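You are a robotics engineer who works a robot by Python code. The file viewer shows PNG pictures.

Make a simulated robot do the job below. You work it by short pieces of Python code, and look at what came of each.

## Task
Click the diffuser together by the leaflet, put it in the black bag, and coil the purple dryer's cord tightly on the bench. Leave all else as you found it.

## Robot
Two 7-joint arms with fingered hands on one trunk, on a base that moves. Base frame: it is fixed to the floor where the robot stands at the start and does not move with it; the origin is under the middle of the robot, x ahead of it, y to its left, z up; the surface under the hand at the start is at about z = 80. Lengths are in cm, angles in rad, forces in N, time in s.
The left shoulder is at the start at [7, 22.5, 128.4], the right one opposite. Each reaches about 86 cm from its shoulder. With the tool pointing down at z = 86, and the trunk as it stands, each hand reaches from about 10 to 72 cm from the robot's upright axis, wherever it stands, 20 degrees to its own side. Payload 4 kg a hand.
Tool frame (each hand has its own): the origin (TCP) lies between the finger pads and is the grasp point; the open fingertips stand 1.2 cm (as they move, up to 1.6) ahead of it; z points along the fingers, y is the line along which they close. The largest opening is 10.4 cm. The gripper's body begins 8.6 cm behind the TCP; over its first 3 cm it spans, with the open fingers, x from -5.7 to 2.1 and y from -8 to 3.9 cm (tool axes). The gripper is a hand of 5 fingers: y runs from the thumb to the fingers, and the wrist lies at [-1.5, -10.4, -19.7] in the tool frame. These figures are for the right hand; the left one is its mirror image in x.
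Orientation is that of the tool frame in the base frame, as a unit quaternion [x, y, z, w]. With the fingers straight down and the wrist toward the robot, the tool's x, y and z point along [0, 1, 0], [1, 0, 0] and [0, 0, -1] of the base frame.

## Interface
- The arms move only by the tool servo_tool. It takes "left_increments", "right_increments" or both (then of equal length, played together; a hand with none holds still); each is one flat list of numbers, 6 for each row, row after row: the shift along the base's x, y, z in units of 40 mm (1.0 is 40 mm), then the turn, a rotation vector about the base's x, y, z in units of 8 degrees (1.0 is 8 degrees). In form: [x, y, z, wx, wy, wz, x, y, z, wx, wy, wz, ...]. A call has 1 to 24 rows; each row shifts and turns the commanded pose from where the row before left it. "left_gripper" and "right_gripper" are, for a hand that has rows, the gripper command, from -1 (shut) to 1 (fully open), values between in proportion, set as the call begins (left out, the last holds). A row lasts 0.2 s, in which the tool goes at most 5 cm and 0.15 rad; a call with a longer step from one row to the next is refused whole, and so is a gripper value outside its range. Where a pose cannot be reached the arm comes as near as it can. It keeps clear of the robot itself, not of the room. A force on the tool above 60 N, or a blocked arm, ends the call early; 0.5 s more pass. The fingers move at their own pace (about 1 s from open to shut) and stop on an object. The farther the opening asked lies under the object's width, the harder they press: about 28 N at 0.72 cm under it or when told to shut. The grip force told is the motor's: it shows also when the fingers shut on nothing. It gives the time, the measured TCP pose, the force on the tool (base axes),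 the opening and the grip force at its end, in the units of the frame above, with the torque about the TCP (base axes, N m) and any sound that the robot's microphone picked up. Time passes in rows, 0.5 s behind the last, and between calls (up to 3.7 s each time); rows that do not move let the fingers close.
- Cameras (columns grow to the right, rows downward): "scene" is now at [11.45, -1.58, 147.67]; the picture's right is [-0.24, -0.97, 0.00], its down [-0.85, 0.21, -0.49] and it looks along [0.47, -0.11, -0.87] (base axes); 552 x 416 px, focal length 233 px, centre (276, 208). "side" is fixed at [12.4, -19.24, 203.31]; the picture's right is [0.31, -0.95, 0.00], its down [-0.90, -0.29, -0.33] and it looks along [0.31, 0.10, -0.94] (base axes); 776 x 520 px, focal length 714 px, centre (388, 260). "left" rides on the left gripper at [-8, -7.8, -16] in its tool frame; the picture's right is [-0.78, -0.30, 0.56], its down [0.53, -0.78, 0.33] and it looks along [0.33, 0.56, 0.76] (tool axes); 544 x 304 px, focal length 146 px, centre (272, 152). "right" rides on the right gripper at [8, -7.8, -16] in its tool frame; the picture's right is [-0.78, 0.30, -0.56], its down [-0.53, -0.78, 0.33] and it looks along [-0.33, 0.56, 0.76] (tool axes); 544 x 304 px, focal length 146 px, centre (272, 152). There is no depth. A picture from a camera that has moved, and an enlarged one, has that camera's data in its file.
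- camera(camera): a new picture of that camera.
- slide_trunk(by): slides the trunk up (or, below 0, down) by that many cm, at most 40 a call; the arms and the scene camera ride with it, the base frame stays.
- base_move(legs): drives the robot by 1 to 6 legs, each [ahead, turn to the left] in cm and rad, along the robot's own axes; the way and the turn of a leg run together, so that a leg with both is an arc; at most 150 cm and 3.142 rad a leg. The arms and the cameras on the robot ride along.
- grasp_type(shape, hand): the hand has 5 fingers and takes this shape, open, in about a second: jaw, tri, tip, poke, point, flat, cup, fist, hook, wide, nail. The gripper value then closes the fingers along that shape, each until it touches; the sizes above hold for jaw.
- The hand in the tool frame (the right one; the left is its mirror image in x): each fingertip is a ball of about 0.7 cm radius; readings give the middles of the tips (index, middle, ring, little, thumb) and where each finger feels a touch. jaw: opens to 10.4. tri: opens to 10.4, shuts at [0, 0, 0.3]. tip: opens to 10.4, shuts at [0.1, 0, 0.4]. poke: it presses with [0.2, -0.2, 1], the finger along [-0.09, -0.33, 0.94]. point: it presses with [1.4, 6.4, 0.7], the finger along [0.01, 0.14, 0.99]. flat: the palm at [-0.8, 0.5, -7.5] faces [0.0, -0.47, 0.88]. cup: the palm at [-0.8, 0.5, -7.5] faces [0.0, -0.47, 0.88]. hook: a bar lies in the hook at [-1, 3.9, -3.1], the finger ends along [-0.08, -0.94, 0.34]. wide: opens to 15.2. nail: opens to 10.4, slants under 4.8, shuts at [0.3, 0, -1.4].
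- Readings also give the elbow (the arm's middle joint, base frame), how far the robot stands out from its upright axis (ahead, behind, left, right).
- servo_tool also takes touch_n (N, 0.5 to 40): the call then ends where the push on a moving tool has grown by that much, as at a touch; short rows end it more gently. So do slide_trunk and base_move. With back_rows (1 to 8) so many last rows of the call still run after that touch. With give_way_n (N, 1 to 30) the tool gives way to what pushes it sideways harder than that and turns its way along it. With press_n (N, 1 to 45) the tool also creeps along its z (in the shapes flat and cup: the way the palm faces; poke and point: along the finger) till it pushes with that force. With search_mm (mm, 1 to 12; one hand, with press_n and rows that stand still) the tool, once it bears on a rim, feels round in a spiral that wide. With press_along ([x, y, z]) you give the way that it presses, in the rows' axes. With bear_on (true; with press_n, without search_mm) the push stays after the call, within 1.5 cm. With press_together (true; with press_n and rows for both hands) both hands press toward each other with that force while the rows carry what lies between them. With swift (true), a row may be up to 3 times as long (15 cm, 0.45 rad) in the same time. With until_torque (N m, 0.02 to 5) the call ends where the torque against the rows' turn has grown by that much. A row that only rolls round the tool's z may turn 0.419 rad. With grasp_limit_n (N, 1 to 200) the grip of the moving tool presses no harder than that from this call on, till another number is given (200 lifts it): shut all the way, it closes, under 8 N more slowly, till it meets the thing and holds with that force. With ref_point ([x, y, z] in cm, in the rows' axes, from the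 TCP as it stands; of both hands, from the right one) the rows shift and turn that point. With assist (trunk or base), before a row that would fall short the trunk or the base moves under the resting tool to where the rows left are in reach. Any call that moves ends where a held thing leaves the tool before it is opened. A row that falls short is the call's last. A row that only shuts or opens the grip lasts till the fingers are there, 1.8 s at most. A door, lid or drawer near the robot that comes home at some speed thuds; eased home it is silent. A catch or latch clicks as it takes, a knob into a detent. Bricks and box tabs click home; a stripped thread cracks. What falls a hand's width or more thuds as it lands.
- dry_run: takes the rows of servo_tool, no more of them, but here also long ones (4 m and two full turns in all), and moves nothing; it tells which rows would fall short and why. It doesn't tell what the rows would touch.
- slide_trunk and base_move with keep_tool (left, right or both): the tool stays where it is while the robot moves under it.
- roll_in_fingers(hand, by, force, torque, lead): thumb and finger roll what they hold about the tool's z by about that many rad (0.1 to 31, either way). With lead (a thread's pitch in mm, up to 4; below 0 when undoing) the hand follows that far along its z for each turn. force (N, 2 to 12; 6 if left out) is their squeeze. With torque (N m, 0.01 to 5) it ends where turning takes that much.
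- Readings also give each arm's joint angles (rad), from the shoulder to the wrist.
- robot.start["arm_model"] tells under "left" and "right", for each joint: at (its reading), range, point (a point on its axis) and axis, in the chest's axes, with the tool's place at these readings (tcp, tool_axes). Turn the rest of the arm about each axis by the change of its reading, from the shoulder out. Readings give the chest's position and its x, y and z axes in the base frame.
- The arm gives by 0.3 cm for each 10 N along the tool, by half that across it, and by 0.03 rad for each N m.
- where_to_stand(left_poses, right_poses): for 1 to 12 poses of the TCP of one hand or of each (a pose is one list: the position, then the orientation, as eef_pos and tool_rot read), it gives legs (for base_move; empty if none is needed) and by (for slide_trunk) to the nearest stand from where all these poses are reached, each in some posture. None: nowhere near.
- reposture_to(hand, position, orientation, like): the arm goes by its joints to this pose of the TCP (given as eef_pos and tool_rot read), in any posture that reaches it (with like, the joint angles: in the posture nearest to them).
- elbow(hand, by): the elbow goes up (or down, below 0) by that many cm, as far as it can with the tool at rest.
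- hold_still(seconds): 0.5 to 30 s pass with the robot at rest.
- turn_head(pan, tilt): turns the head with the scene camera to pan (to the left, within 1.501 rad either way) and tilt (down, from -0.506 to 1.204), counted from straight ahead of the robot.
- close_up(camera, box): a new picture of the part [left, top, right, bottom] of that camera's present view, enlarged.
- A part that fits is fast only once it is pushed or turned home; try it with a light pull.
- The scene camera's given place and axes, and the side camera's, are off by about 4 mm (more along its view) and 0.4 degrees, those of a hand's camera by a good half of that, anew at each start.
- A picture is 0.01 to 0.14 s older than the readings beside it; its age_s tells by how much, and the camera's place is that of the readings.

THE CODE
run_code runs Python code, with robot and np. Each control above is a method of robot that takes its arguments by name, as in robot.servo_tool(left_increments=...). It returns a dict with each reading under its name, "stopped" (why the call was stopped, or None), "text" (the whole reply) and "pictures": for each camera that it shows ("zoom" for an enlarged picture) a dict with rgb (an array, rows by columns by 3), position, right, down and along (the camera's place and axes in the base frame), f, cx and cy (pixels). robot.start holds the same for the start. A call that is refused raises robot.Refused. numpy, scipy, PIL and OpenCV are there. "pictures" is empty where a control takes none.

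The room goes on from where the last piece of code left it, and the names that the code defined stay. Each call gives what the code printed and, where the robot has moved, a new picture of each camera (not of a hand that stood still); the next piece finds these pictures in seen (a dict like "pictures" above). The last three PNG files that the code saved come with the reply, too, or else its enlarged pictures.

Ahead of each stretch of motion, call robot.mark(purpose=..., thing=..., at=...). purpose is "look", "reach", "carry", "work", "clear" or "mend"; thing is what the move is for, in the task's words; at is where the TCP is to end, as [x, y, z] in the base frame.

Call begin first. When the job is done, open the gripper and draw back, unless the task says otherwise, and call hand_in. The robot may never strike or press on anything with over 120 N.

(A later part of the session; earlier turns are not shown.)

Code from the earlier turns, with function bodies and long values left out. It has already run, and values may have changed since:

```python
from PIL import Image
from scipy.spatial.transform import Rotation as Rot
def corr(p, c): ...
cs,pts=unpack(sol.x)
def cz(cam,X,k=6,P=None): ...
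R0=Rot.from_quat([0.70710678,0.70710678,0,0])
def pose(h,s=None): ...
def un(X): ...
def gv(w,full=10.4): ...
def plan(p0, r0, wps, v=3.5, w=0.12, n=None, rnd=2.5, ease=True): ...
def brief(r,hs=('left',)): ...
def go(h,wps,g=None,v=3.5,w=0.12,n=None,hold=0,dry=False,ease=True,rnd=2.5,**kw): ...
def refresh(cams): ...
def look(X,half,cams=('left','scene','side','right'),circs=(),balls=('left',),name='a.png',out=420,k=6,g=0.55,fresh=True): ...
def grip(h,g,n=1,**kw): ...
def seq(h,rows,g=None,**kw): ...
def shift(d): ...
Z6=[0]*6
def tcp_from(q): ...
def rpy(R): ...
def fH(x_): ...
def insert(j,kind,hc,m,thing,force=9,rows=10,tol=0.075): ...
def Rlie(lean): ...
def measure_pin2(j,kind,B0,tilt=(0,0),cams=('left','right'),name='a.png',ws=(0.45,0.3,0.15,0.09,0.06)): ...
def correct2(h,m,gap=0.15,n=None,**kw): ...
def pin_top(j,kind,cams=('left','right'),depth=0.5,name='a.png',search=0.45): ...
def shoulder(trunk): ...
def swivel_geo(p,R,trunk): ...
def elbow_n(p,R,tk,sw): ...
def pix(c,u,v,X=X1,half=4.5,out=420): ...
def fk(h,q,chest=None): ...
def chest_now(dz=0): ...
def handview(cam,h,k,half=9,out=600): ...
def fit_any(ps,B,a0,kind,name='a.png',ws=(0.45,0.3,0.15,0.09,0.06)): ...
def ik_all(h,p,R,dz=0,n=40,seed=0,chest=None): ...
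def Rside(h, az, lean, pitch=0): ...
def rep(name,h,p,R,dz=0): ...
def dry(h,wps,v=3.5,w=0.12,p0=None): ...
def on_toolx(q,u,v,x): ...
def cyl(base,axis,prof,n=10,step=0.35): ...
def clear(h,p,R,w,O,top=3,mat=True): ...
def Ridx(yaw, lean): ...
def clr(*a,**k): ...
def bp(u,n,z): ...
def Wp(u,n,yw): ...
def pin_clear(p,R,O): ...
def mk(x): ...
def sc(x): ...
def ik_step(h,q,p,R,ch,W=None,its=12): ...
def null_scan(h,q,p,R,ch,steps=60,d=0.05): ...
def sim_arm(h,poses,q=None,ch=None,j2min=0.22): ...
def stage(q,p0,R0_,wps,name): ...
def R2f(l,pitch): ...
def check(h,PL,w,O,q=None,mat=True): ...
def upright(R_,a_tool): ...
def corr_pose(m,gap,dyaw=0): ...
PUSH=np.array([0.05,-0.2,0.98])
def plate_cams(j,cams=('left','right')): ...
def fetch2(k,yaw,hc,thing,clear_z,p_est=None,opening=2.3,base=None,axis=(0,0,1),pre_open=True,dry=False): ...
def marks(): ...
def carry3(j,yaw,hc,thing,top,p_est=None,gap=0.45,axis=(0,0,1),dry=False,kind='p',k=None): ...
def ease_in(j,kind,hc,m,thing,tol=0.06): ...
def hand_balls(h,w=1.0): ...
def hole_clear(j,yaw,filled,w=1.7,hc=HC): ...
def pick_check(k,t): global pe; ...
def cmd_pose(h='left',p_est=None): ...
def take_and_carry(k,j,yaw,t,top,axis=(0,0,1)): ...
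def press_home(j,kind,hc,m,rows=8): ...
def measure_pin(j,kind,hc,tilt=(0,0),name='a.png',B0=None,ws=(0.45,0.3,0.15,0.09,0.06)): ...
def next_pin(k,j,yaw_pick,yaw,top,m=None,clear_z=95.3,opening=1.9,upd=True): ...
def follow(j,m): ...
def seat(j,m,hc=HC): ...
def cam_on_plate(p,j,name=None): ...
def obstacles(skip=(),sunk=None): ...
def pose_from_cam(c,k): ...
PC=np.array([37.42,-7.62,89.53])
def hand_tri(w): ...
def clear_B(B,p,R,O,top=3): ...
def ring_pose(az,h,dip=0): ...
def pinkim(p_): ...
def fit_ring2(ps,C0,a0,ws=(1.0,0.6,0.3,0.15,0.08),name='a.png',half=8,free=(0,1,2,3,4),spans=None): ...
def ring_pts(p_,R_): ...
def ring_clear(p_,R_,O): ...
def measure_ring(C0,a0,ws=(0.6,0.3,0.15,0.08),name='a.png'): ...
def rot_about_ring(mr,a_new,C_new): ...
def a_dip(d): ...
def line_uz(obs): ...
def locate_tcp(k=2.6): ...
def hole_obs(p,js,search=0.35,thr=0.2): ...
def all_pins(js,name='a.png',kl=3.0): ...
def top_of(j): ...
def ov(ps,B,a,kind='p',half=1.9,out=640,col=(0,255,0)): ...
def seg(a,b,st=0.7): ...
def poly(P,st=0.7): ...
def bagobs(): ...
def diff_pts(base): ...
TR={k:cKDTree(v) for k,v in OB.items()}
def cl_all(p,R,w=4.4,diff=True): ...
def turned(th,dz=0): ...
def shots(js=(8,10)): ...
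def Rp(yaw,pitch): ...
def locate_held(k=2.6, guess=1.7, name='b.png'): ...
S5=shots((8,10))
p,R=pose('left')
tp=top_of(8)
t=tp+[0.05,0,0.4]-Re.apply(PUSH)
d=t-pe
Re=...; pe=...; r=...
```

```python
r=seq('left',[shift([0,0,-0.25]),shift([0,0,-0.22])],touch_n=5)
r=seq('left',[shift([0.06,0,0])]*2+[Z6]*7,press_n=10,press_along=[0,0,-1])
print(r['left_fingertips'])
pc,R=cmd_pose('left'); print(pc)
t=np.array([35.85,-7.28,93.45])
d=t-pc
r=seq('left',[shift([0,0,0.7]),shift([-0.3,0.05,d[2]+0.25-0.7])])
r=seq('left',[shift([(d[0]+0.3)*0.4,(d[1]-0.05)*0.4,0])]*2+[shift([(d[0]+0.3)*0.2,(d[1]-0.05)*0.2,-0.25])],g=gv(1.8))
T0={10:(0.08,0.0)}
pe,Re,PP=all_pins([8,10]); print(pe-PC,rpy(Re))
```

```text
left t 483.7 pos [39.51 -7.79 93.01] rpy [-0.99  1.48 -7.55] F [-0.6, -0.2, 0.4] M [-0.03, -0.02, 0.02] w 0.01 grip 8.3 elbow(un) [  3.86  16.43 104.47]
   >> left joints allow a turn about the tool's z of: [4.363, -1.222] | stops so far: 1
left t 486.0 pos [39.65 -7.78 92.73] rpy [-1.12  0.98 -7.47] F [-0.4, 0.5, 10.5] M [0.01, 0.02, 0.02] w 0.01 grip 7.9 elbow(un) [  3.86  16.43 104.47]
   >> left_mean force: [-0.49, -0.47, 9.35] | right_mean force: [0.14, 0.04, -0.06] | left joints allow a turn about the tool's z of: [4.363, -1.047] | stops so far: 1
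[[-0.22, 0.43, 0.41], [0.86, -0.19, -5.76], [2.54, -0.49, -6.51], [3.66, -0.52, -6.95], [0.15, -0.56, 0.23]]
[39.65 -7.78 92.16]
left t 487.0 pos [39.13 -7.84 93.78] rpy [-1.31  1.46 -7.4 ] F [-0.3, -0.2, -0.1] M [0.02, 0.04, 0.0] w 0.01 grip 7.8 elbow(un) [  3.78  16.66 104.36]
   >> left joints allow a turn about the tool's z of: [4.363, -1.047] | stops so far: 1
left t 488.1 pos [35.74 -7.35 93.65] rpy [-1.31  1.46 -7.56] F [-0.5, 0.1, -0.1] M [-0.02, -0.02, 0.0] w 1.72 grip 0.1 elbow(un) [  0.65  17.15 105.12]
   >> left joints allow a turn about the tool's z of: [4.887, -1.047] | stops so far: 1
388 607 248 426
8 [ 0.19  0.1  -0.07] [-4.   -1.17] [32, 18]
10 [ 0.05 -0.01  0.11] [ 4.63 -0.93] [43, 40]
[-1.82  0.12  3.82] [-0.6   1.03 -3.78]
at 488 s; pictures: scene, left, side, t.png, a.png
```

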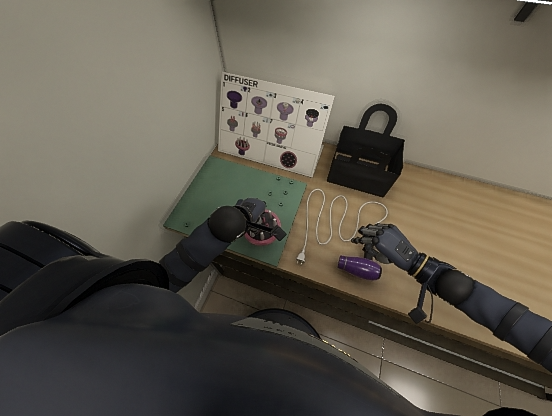

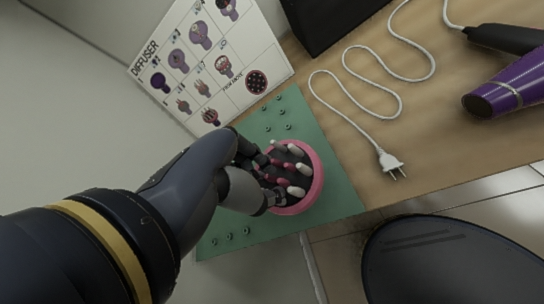

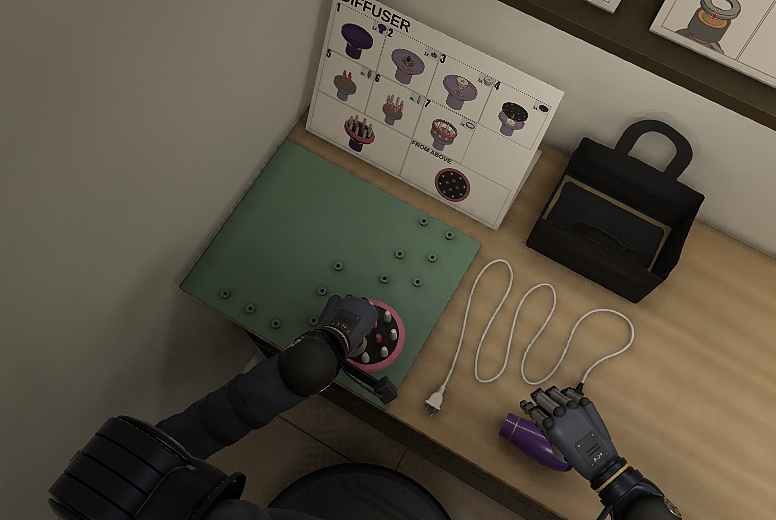

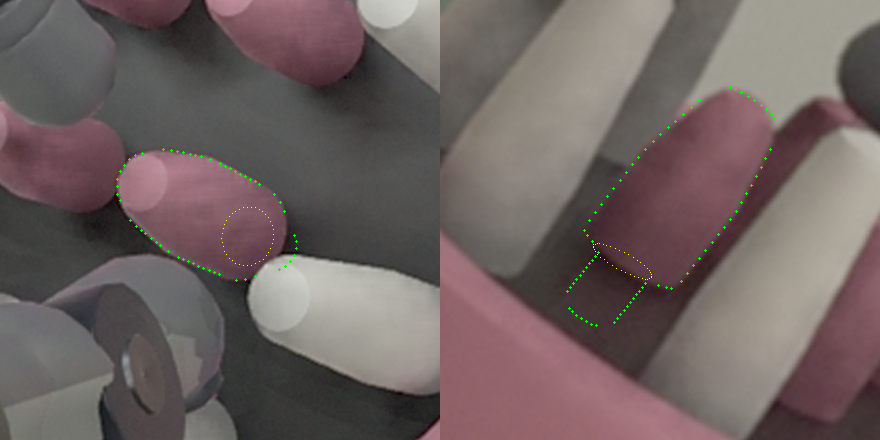

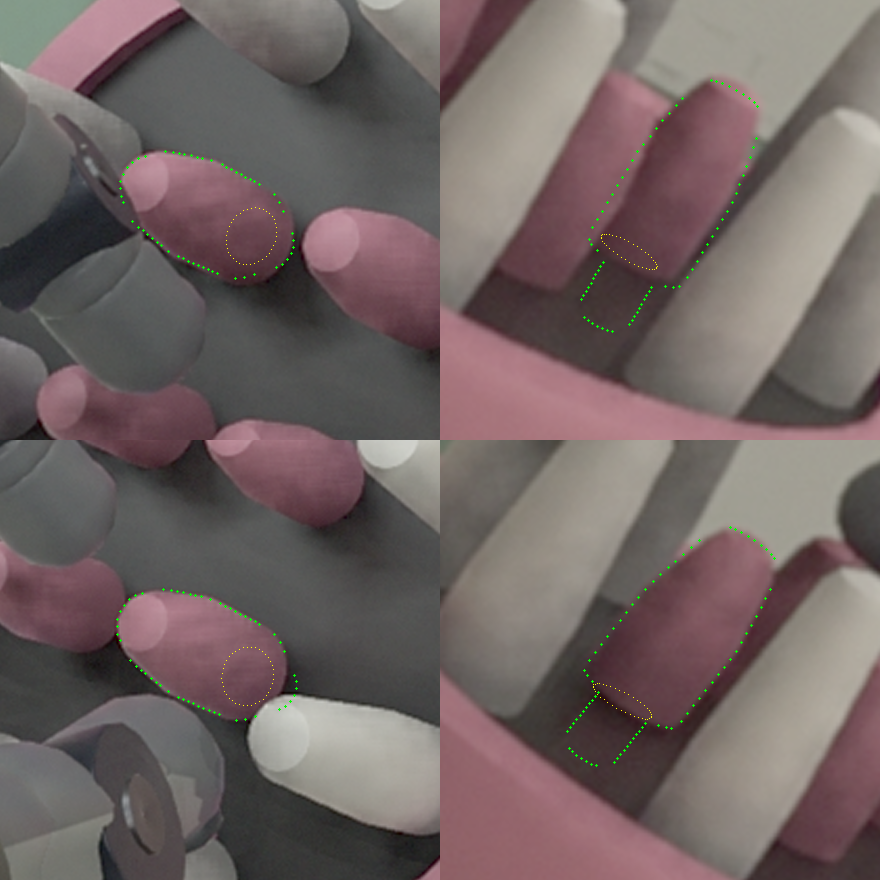

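```python
p,R=pose('left')
t=PC+[-1.72,0.15,1.42]; d=t-pe; print(d)
robot.mark(purpose='reach',thing='diffuser',at=list(map(float,p+d)))
rot=[0,0,np.radians(-1.9)/np.radians(8)]
r=seq('left',[list(np.array([d[0],d[1],d[2]*0.3])/4)+rot,shift([0,0,d[2]*0.35]),shift([0,0,d[2]*0.25]),shift([0,0,d[2]*0.1])],touch_n=2.5)
if not r['stopped']:
    r=grip('left',-1,n=1,grasp_limit_n=8)
    print(r['left_fingertips'])
    pe,Re=locate_tcp()
    S=shots((10,8)); Image.fromarray(np.hstack([ov(S[j],pts['g%d'%j],[0,0,1],out=420) for j in (8,10)])).save('a.png')
```

```text
[ 0.1   0.03 -2.4 ]
left t 489.5 pos [35.82 -7.27 91.18] rpy [-1.25  1.36 -9.26] F [0.1, -0.3, 0.4] M [0.0, 0.04, -0.01] w 1.73 grip 0.0 elbow(un) [  0.25  17.47 105.49]
   >> left joints allow a turn about the tool's z of: [4.887, -1.047] | stops so far: 1
left t 490.8 pos [35.84 -7.29 91.15] rpy [-1.25  1.36 -9.26] F [1.4, 0.3, 0.9] M [0.01, 0.0, 0.01] w 0.76 grip 8.0 elbow(un) [  0.15  17.66 105.35]
   >> left_mean force: [0.11, 0.09, 0.26] | left_touch: [[-0.15, 0.62, 0.42], -, -, -, [0.08, -0.58, 0.31]] | right_mean force: [0.45, 0.15, 0.13] | left joints allow a turn about the tool's z of: [4.887, -1.047] | stops so far: 1
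[[-0.05, 1.02, 0.39], [0.8, -0.24, -5.15], [2.43, -0.7, -5.98], [3.53, -0.73, -6.67], [-0.05, -1.16, 0.29]]
tcp in plate frame [-1.6   0.24  1.39] [-0.99  0.88 -5.3 ] 315 500
at 491 s; pictures: scene, left, side, b.png, a.png
```

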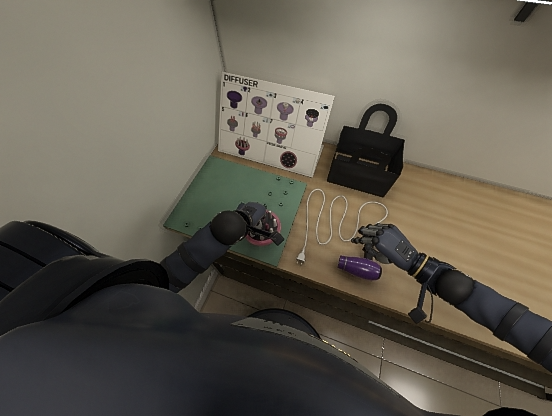

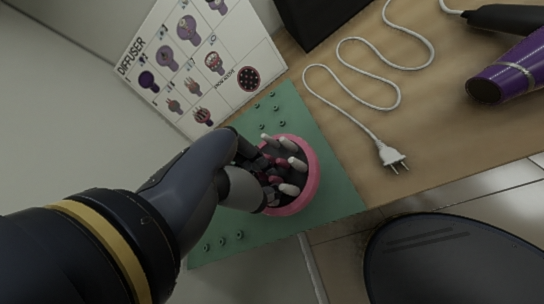

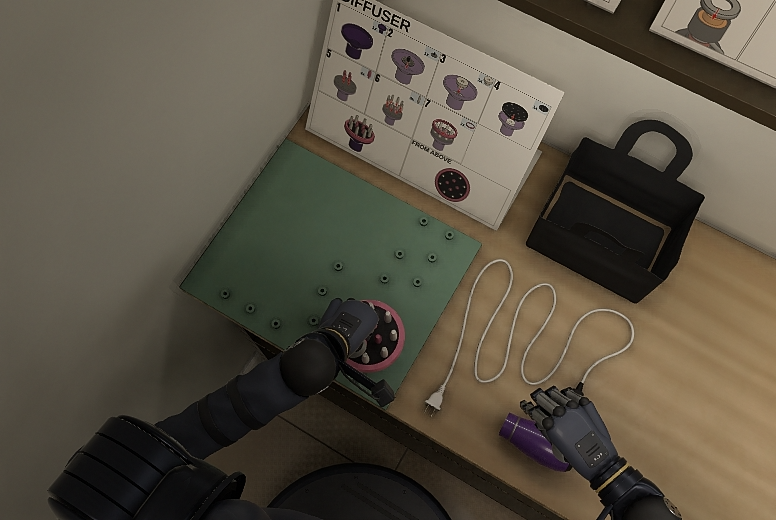

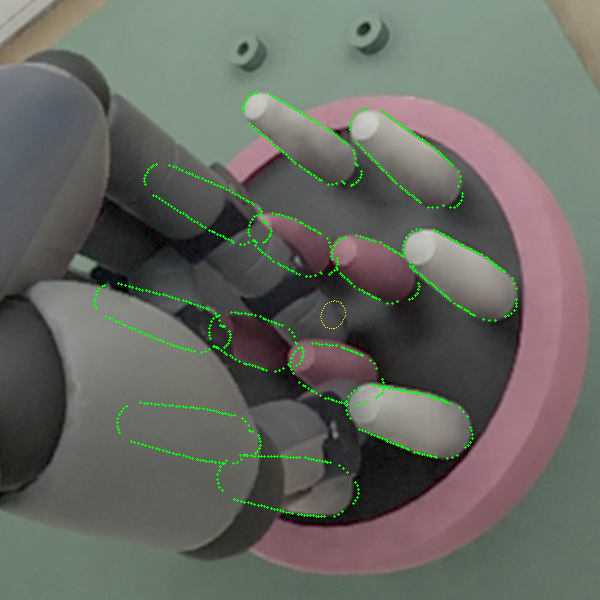

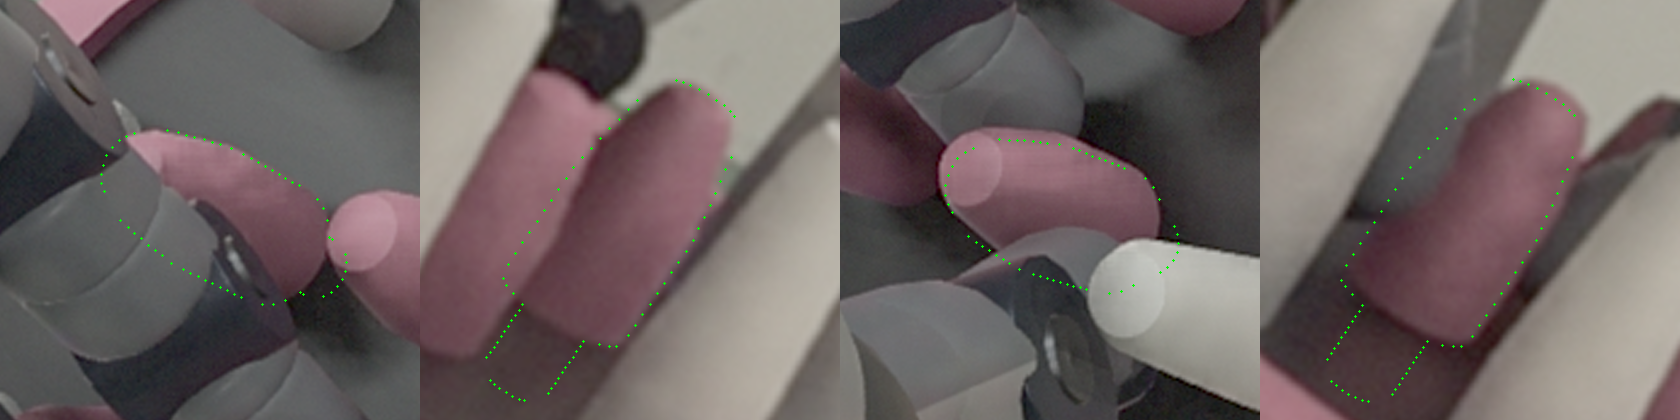

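```python
r=seq('left',[shift([-0.06,0,-0.15])]+[Z6]*3,press_n=6,press_along=[0,0,-1])
pc,R=cmd_pose('left'); p,_=pose('left')
robot.mark(purpose='carry',thing='diffuser',at=list(map(float,bp(76.5,-23,90.3))))
r=seq('left',[shift([0,0,0.4]),shift([0,0,0.5]),shift([0,0,0.6]),shift([0,0,0.7]),shift([0,0,0.6]),shift([0,0,0.35])]+[Z6]*2)
print(r['left_fingertips'])
def locate_held(k=2.6,guess=(-1.65,0.22,1.5),name='b.png',tilt=0):
    refresh(['left']); p,R=pose('left'); g=np.array(guess)
    RG=Rot.from_euler('xyz',[-0.8,0.9-tilt,-5.3],degrees=True)*R0
    D=RG*R.inv(); ctr=p+D.inv().apply(-g+[0,0,1])
    pw=cz('left',ctr,k)
    q=dict(pw); q['position']=PC+g+D.apply(np.array(pw['position'])-p)
    for kx in('right','down','along'): q[kx]=D.apply(np.array(pw[kx]))
    ims=[]; xl,n1,n2=cam_on_plate(q,-1,name=ims); Image.fromarray(ims[0]).save(name); pe,Re=tcp_from(corr(q,xl)); print('tcp in plate frame',pe-PC,rpy(Re),n1,n2); return pe,Re
pe,Re=locate_held(tilt=3)
p,R=pose('left')
Z=look(p+[1.5,0,-4],8,cams=('right',),out=750,k=3.5)
```

```text
left t 491.8 pos [35.92 -7.21 90.94] rpy [-1.32  1.27 -9.35] F [-0.1, 0.7, 5.5] M [-0.02, 0.02, -0.02] w 0.86 grip 8.4 elbow(un) [  0.24  17.44 105.21]
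   >> left_mean force: [0.54, 0.71, 6.15] | left_touch: [[-0.1, 0.55, 0.46], -, -, -, [-0.05, -0.62, 0.32]] | right_mean force: [-0.06, -0.1, 0.07] | left joints allow a turn about the tool's z of: [4.887, -1.047] | stops so far: 1
left t 493.4 pos [35.68 -7.32 93.8 ] rpy [-1.26  1.52 -9.35] F [-0.3, -1.2, -2.6] M [0.01, -0.01, 0.02] w 0.86 grip 8.2 elbow(un) [  0.8   17.65 105.26]
   >> left_mean force: [0.5, 0.31, -1.71] | left_touch: [[-0.07, 0.63, 0.37], -, -, -, [-0.04, -0.6, 0.31]] | right_mean force: [0.04, 0.24, -0.02] | left joints allow a turn about the tool's z of: [4.887, -1.047] | stops so far: 1
[[-0.05, 1.02, 0.39], [0.75, -0.27, -5.85], [2.5, -0.46, -6.42], [3.75, -0.61, -7.05], [-0.01, -1.06, 0.24]]
tcp in plate frame [-1.65  0.21  1.35] [-0.97  0.23 -5.  ] 303 509
at 493 s; pictures: scene, left, side, b.png, a.png
```

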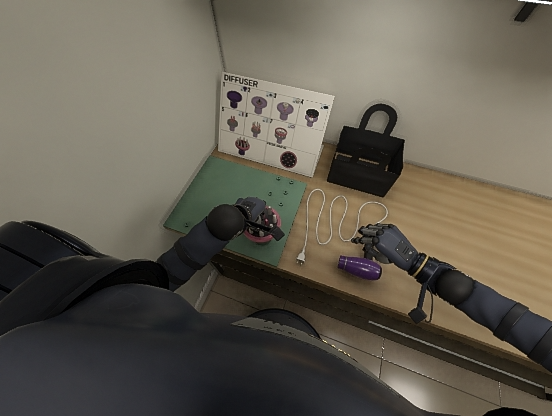

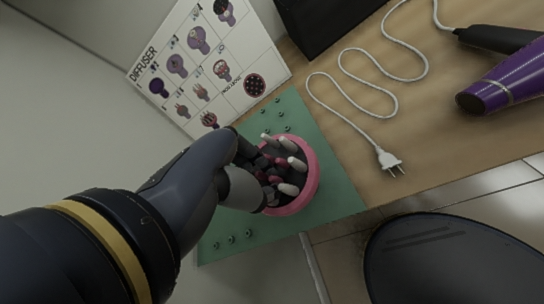

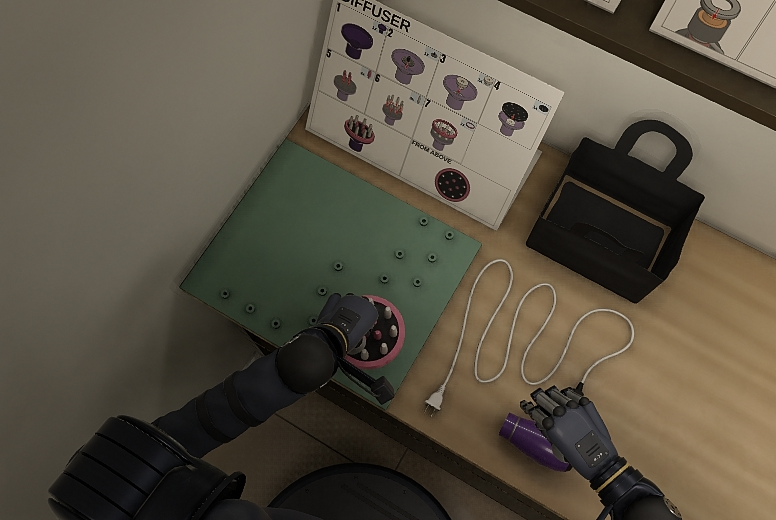

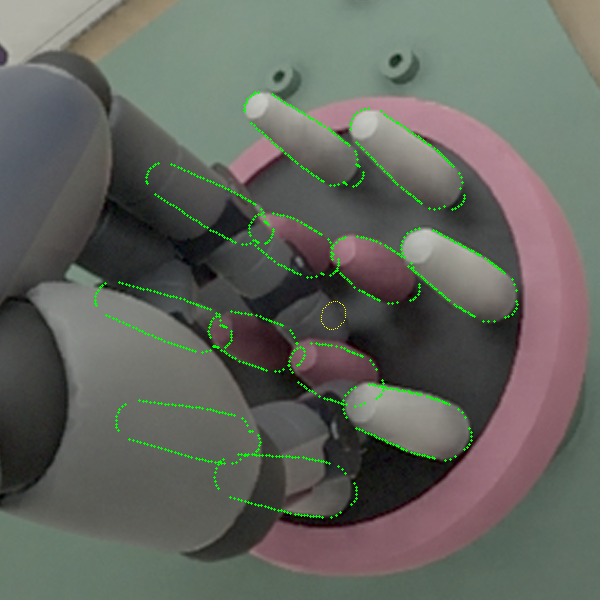

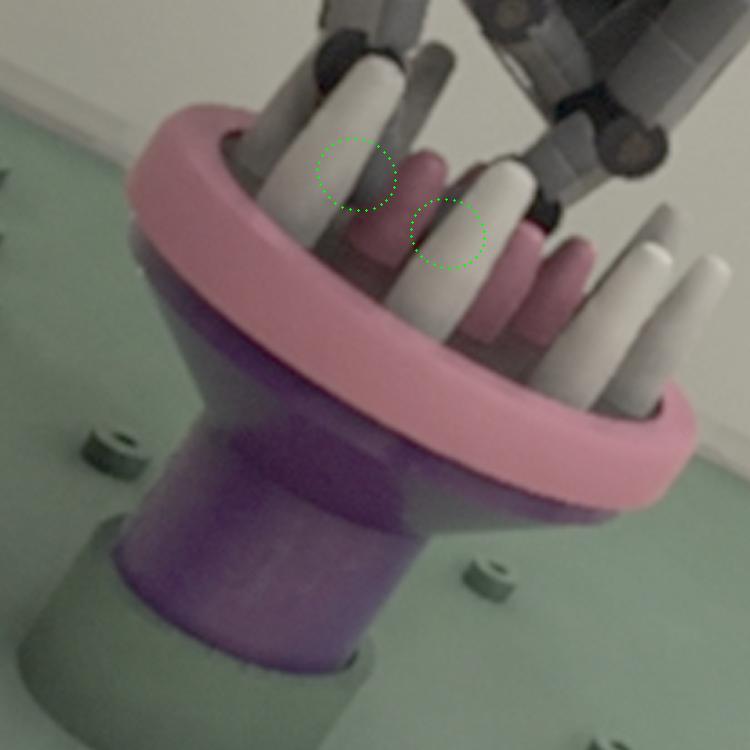

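```python
r=seq('left',[shift([0,0,0.4]),shift([0,0,0.5]),shift([0,0,0.3])]+[Z6]*4)
pe,Re=locate_held(tilt=2)
e=rpy(Re)
if (pe-PC)[2]<1.6 and abs(e[1])<8:
    p,R=pose('left')
    PL=plan(p,R,[(np.array([37.5,-8.5,101.8]),R)],v=1.4); q1,E=sim_arm('left',PL); print(E[:,1].max(),E[:,3].max(),q1.round(2))
    r=go('left',[(np.array([37.5,-8.5,101.8]),R)],v=1.4)
    pe,Re=locate_held(tilt=2,name='a.png')
```

```text
left t 494.9 pos [35.65 -7.29 95.06] rpy [-1.1   1.54 -9.26] F [0.1, 0.0, -1.9] M [-0.01, 0.05, -0.03] w 0.77 grip 7.9 elbow(un) [  1.18  17.42 105.07]
   >> left_mean force: [-0.09, -0.03, -1.87] | left_touch: [[-0.14, 0.49, 0.35], -, -, -, [-0.14, -0.44, 0.26]] | right_mean force: [-0.19, 0.12, 0.05] | left joints allow a turn about the tool's z of: [4.538, -1.047] | stops so far: 1
tcp in plate frame [-1.92  0.3   1.41] [ -1.64 -11.    -5.17] 269 458
at 495 s; pictures: scene, left, side, b.png
```

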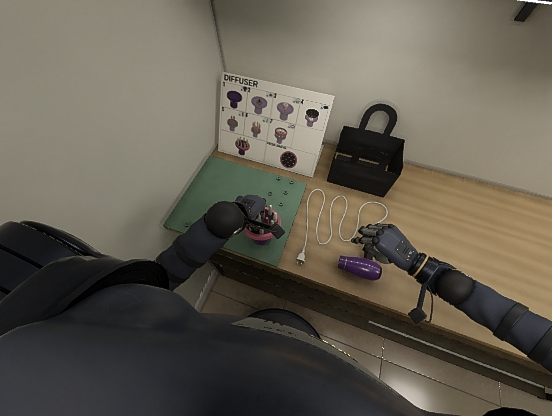

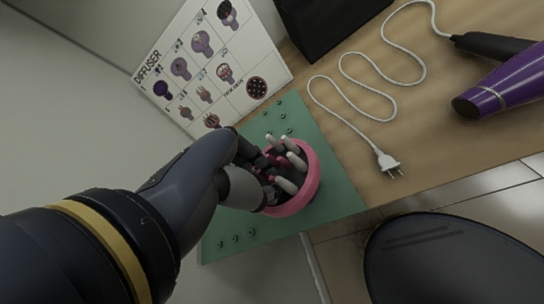

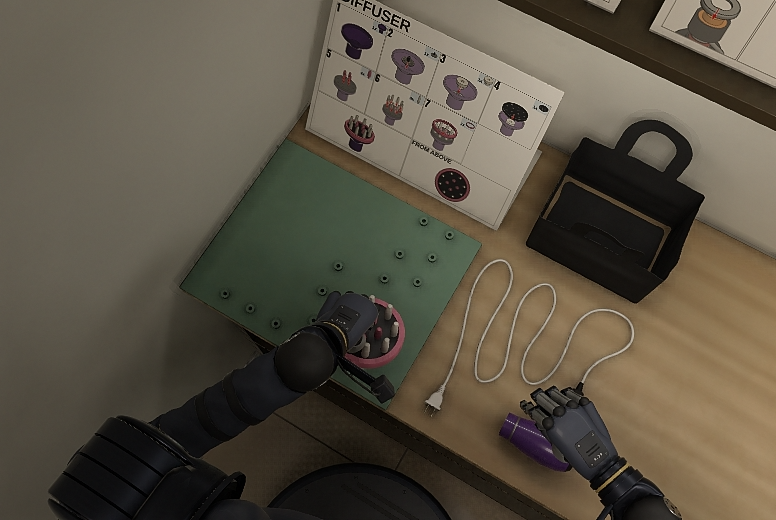

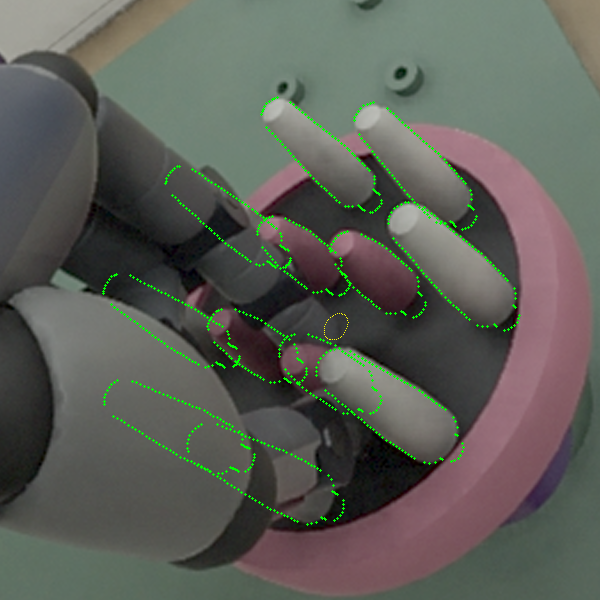

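```python
p,R=pose('left')
Z=look(p+[0.5,0,-1],3.5,cams=('right',),out=600,k=6,name='t.png'); a1=np.array(Image.open('t.png'))
pe,Re=locate_held(tilt=12,guess=(-1.9,0.3,1.41))
r=robot.hold_still(seconds=2); ST=r; brief(r)
Z=look(p+[0.5,0,-1],3.5,cams=('right',),out=600,k=6,name='t.png'); a2=np.array(Image.open('t.png'))
pe,Re=locate_held(tilt=12,guess=(-1.9,0.3,1.41))
Image.fromarray(np.hstack([a1,a2])).save('a.png')
```

```text
tcp in plate frame [-1.96  0.29  1.38] [ -1.74 -12.26  -5.27] 282 462
left t 496.9 pos [35.64 -7.29 95.06] rpy [-1.1   1.54 -9.26] F [0.2, -0.4, -1.8] M [0.0, -0.03, 0.02] w 0.77 grip 8.2 elbow(un) [  1.18  17.42 105.07]
   >> left_mean force: [0.14, 0.1, -1.53] | left_touch: [[-0.11, 0.69, 0.37], -, -, -, [-0.12, -0.51, 0.22]] | right_mean force: [-0.03, 0.15, 0.22] | stops so far: 1
tcp in plate frame [-1.98  0.36  1.38] [  0.   -13.98 -10.16] 262 475
at 497 s; pictures: scene, side, t.png, b.png, a.png
```

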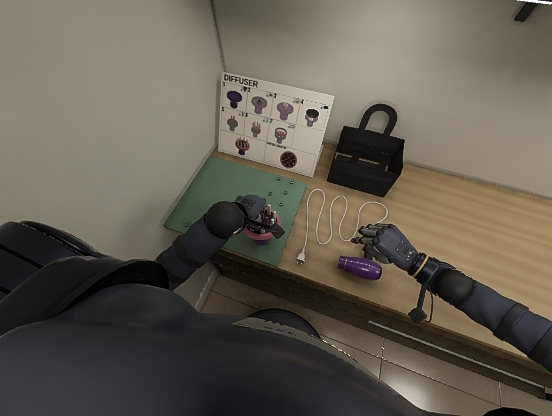

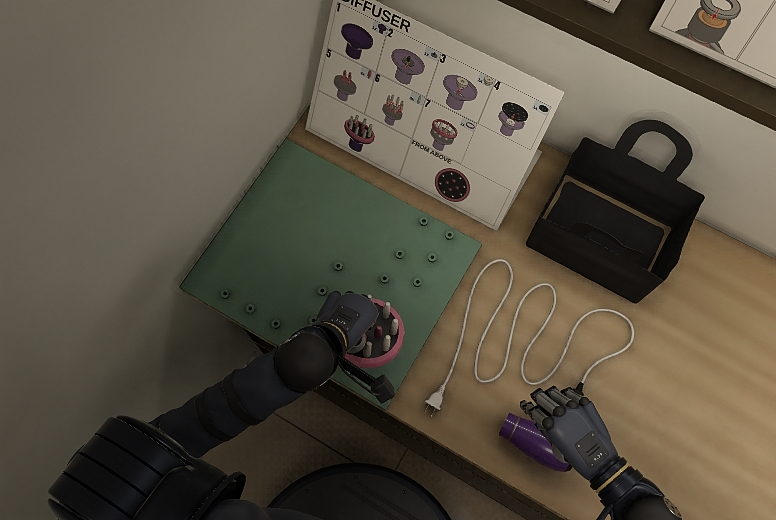

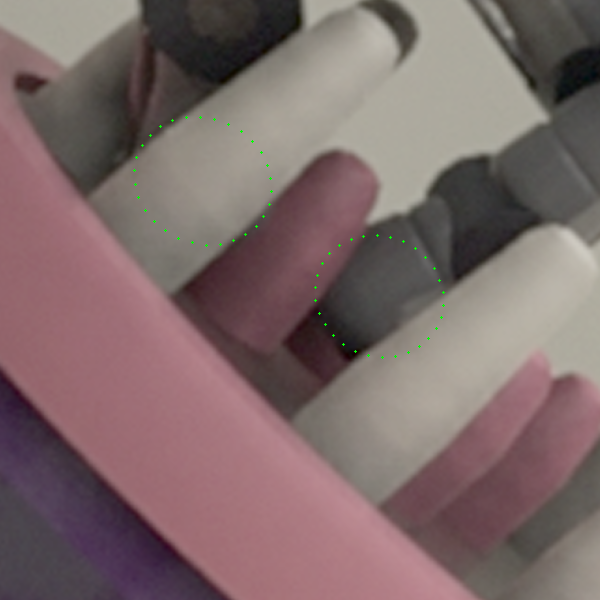

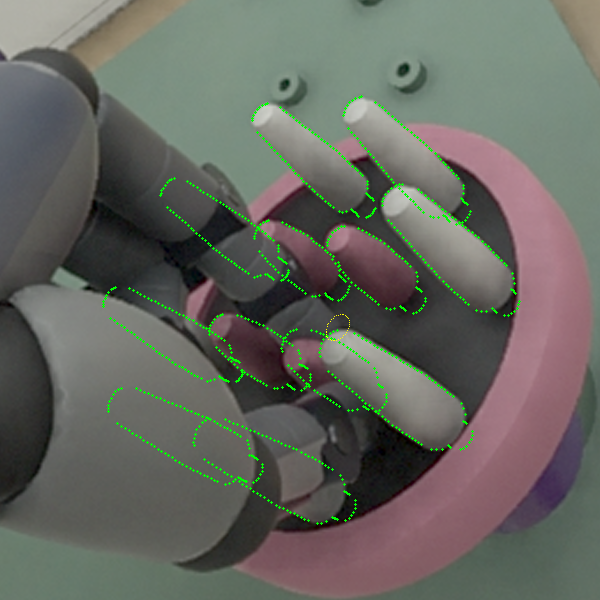

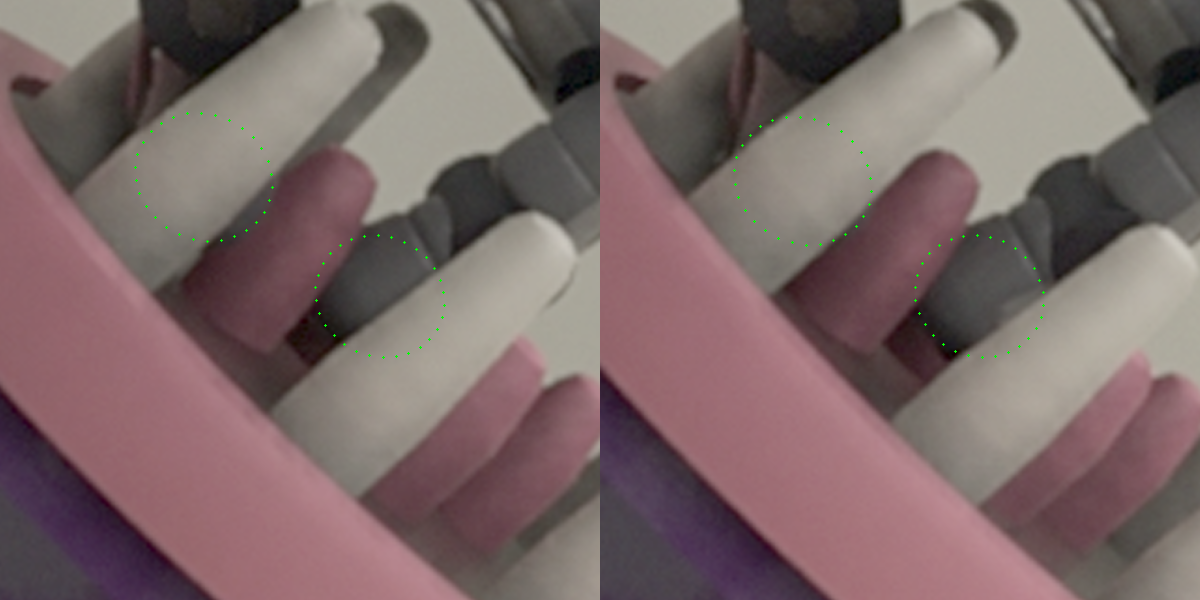

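```python
p,R=pose('left')
t=np.array([38.0,-9.0,102.3])
PL=plan(p,R,[(t,R)],v=1.4); q1,E=sim_arm('left',PL); print(E[:,1].max(),E[:,3].max(),q1.round(2))
if E[:,3].max()<0.15:
    r=go('left',[(t,R)],v=1.3)
    pe,Re=locate_held(tilt=14,guess=(-1.95,0.35,1.4))
    if (pe-PC)[2]<1.65:
        r=robot.base_move(legs=[[0,-0.785]],touch_n=20); ST=r; brief(r,('left','right')); print(r['robot x, y, heading'],r['stands out'])
        pe,Re=locate_held(tilt=14,guess=(-1.95,0.35,1.4),name='a.png')
```

```text
17.2802431623427 0.0025982728884488154 [ 0.01  0.32 -0.37  2.41  0.02 -1.74  0.54]
left t 499.0 pos [ 38.06  -8.95 102.3 ] rpy [-1.25  1.36 -9.19] F [0.1, -0.3, -1.8] M [0.01, 0.0, 0.0] w 0.82 grip 7.5 elbow(un) [  8.65  15.11 104.07]
   >> left_touch: [[-0.18, 0.63, 0.41], -, -, -, [-0.23, -0.48, 0.31]] | left joints allow a turn about the tool's z of: [4.538, -0.873] | stops so far: 1
tcp in plate frame [-1.99  0.38  1.4 ] [  0.23 -14.91  -9.2 ] 287 476
left t 506.9 pos [ 30.94 -41.47 102.23] rpy [ -1.32   1.51 -54.27] F [0.0, 0.4, -2.0] M [0.01, -0.01, 0.01] w 0.77 grip 8.2 elbow(un) [ 28.51  -0.93 103.89]
right t 506.9 pos [  9.66 -55.3   97.62] rpy [  0.08 -44.47  10.31] F [-0.7, 0.1, 0.7] M [0.0, 0.0, 0.01] w 0.0 grip 0.0 elbow(un) [-24.09 -64.63 120.34]
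   >> left_touch: [[-0.09, 0.58, 0.39], -, -, -, [-0.15, -0.56, 0.29]] | stops so far: 1
[-3.84, -16.7, -1.002] [45.1, 27.0, 39.1, 57.3]
tcp in plate frame [-1.99  0.28  1.44] [ -0.19 -15.08  -9.88] 278 483
at 507 s; pictures: scene, right, left, side, b.png, a.png
```

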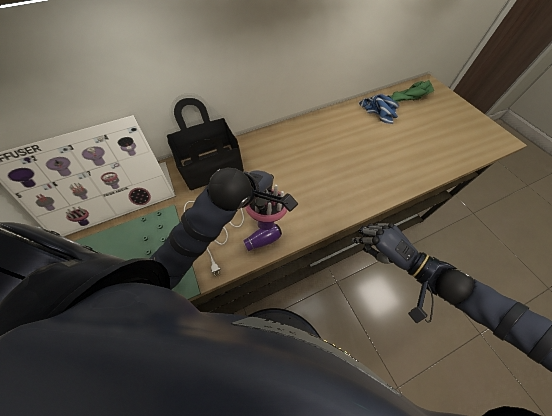

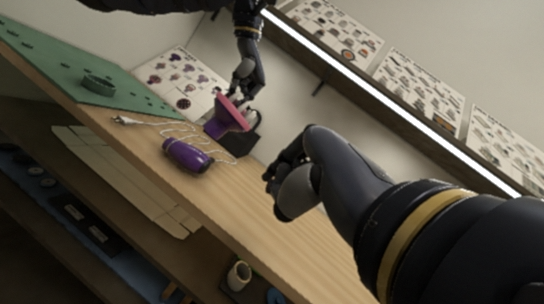

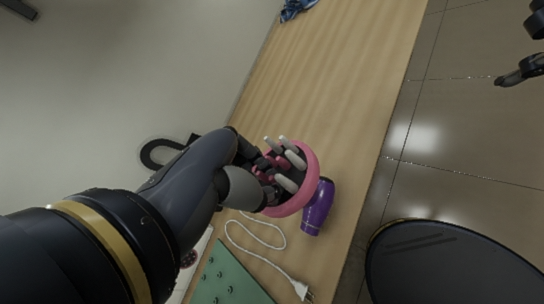

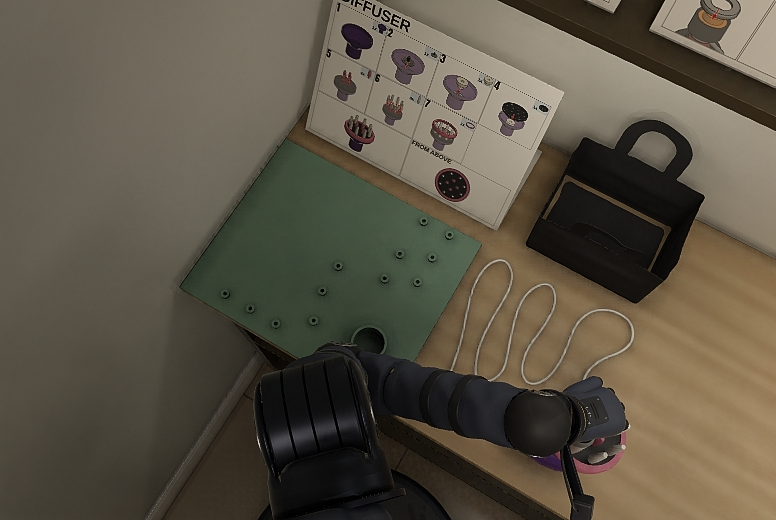

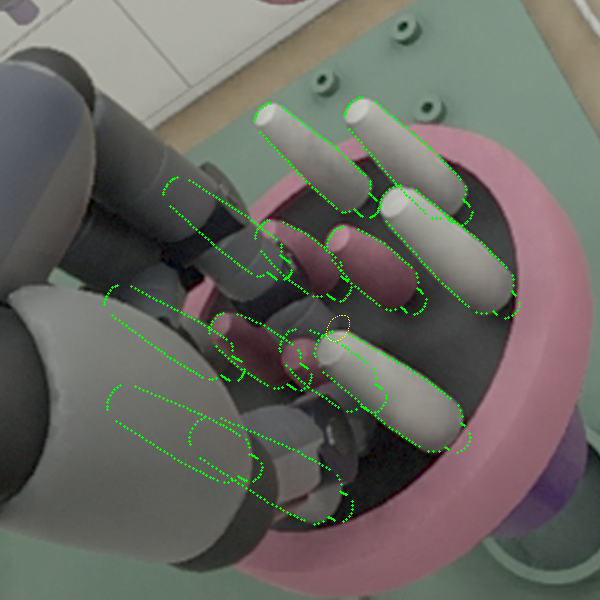

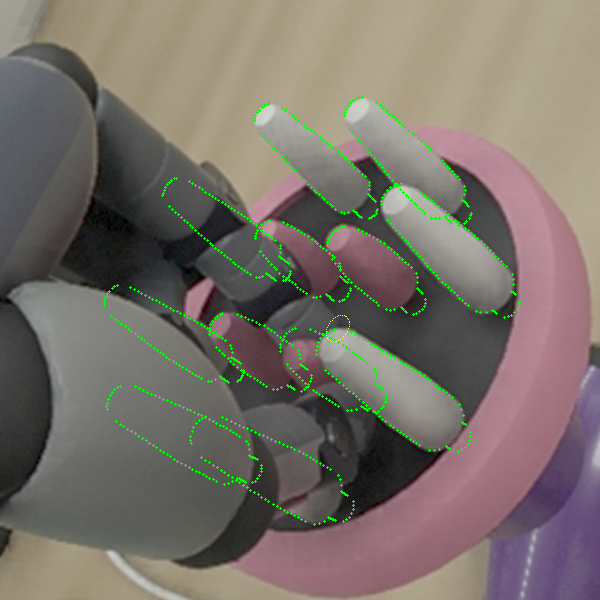

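```python
DP=diff_pts(PC-[0,0,8.6]); DT=Re.inv().apply(DP-pe)   # diffuser points in the tool frame
def cl_all(p,R,w=1.0,diff=True):
    B=hand_balls('left',w); C=R.apply(B[:,:3])+p; out={}
    for k,t in TR.items():
        d=t.query(C)[0]-B[:,3]; out[k]=round(float(d.min()),1)
        if diff: out['D'+k]=round(float(t.query(p+R.apply(DT))[0].min()),1)
    return out
p,R=pose('left'); print(un(p),'lowest',(R.apply(DT))[:,2].min())
def Rw(yb): return Rot.from_euler('z',yb-12.6-rpy(R)[2],degrees=True)*R
for fin,yb in (((77.7,-23.0),-80),((77.8,-23.5),-85),((77.6,-22.5),-76)):
    Rb=Rw(yb)
    wps=[(bp(52,-36,107),Rw(-50)),(bp(64,-38,109.3),Rw(-60)),(bp(74.5,-37.5,109.3),Rw(-72)),(bp(fin[0],-29,109.3),Rb),(bp(fin[0],fin[1]-1,107.5),Rb),(bp(*fin,102),Rb),(bp(*fin,90.8),Rb)]
    PL=plan(p,R,wps,v=1.5); q2,E=sim_arm('left',PL)
    o={}
    for a_,b_ in PL:
        for k,v in cl_all(a_,b_).items():
            if v<o.get(k,(99,))[0]: o[k]=(v,tuple(un(a_).round(0)))
    print(fin,yb,'ik err',E[:,3].max().round(2),'q end',q2.round(2),{k:v for k,v in o.items() if v[0]<5})
```

```text
[ 39.3  -33.65 102.23] lowest -10.847910913393662
(77.7, -23.0) -80 ik err 0.0 q end [ 0.81  0.62  0.    0.46  1.04 -1.21 -1.34] {'bagwall': (3.4, (np.float64(78.0), np.float64(-23.0), np.float64(91.0))), 'Dbagwall': (2.4, (np.float64(78.0), np.float64(-23.0), np.float64(94.0))), 'hfront': (3.3, (np.float64(78.0), np.float64(-23.0), np.float64(91.0))), 'Dhfront': (2.8, (np.float64(78.0), np.float64(-23.0), np.float64(97.0))), 'hback': (3.8, (np.float64(78.0), np.float64(-23.0), np.float64(95.0))), 'Dhback': (3.0, (np.float64(78.0), np.float64(-23.0), np.float64(97.0))), 'leaflet': (4.3, (np.float64(78.0), np.float64(-23.0), np.float64(91.0))), 'shelf': (4.1, (np.float64(70.0), np.float64(-38.0), np.float64(109.0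)))}
(77.8, -23.5) -85 ik err 0.06 q end [ 0.99  0.6  -0.05  0.16  1.04 -1.19 -1.55] {'bagwall': (3.4, (np.float64(78.0), np.float64(-24.0), np.float64(91.0))), 'Dbagwall': (2.4, (np.float64(78.0), np.float64(-24.0), np.float64(97.0))), 'hfront': (3.6, (np.float64(78.0), np.float64(-24.0), np.float64(91.0))), 'Dhfront': (2.9, (np.float64(78.0), np.float64(-24.0), np.float64(97.0))), 'hback': (3.8, (np.float64(78.0), np.float64(-24.0), np.float64(95.0))), 'Dhback': (3.2, (np.float64(78.0), np.float64(-24.0), np.float64(97.0))), 'leaflet': (4.0, (np.float64(78.0), np.float64(-24.0), np.float64(91.0))), 'shelf': (4.1, (np.float64(70.0), np.float64(-38.0), np.float64(109.0)))}
(77.6, -22.5) -76 ik err 0.0 q end [ 0.72  0.63  0.04  0.58  1.03 -1.2  -1.22] {'bagwall': (3.4, (np.float64(78.0), np.float64(-22.0), np.float64(91.0))), 'Dbagwall': (2.4, (np.float64(78.0), np.float64(-22.0), np.float64(95.0))), 'hfront': (3.2, (np.float64(78.0), np.float64(-22.0), np.float64(91.0))), 'Dhfront': (2.6, (np.float64(78.0), np.float64(-22.0), np.float64(97.0))), 'hback': (3.6, (np.float64(78.0), np.float64(-22.0), np.float64(91.0))), 'Dhback': (2.8, (np.float64(78.0), np.float64(-22.0), np.float64(97.0))), 'leaflet': (4.6, (np.float64(78.0), np.float64(-22.0), np.float64(91.0))), 'shelf': (4.1, (np.float64(69.0), np.float64(-38.0), np.float64(109.0)))}
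at 507 s; pictures: none, as the robot has not moved
```

```python
fin=(77.8,-23.2); Rb=Rw(-76)
robot.mark(purpose='carry',thing='diffuser into the black bag',at=list(map(float,bp(*fin,90.3))))
wps=[(bp(52,-36,107),Rw(-50)),(bp(64,-38,109.3),Rw(-60)),(bp(74.5,-37.5,109.3),Rw(-72)),(bp(fin[0],-29,109.3),Rb),(bp(fin[0],fin[1]-0.5,107.3),Rb)]
PL=plan(p,R,wps,v=2.4,n=24); print(max(np.linalg.norm(b_[0]-a_[0]) for a_,b_ in zip(PL[:-1],PL[1:])))
d=go('left',wps,v=2.4,n=24,dry=True)
if 'every row is in reach' in d['text']:
    r=go('left',wps,v=2.4,n=24)
    pe,Re=locate_held(tilt=14,guess=(-1.95,0.35,1.4))
    p,R=pose('left'); Z=look(bp(78,-25,96),18,cams=('side','scene','left'),out=600,k=2.2,g=0.45)
```

```text
2.291469599423369
24 every row is in reach
left fingertips at the last pose, as now bent (base frame): [[70.7, -41.1, 106.9], [71.7, -40.0, 113.2], [73.4, -39.8, 113.8], [74.6, -39.6, 114.3], [70.6, -39.0, 107.1]]
left t 512.3 pos [ 70.85 -40.05 107.35] rpy [ -1.36   1.39 -88.76] F [-0.5, -0.5, -2.3] M [-0.01, -0.03, -0.02] w 0.57 grip 8.3 elbow(un) [ 48.94  -3.48 119.51]
   >> left_touch: [[-0.07, 0.51, 0.32], -, -, -, [0.09, -0.58, 0.39]] | left joints allow a turn about the tool's z of: [0.524, -2.793] | stops so far: 1
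tcp in plate frame [-1.99  0.27  1.52] [ -1.38 -17.38  -6.98] 264 468
at 513 s; pictures: scene, left, side, b.png, a.png
```

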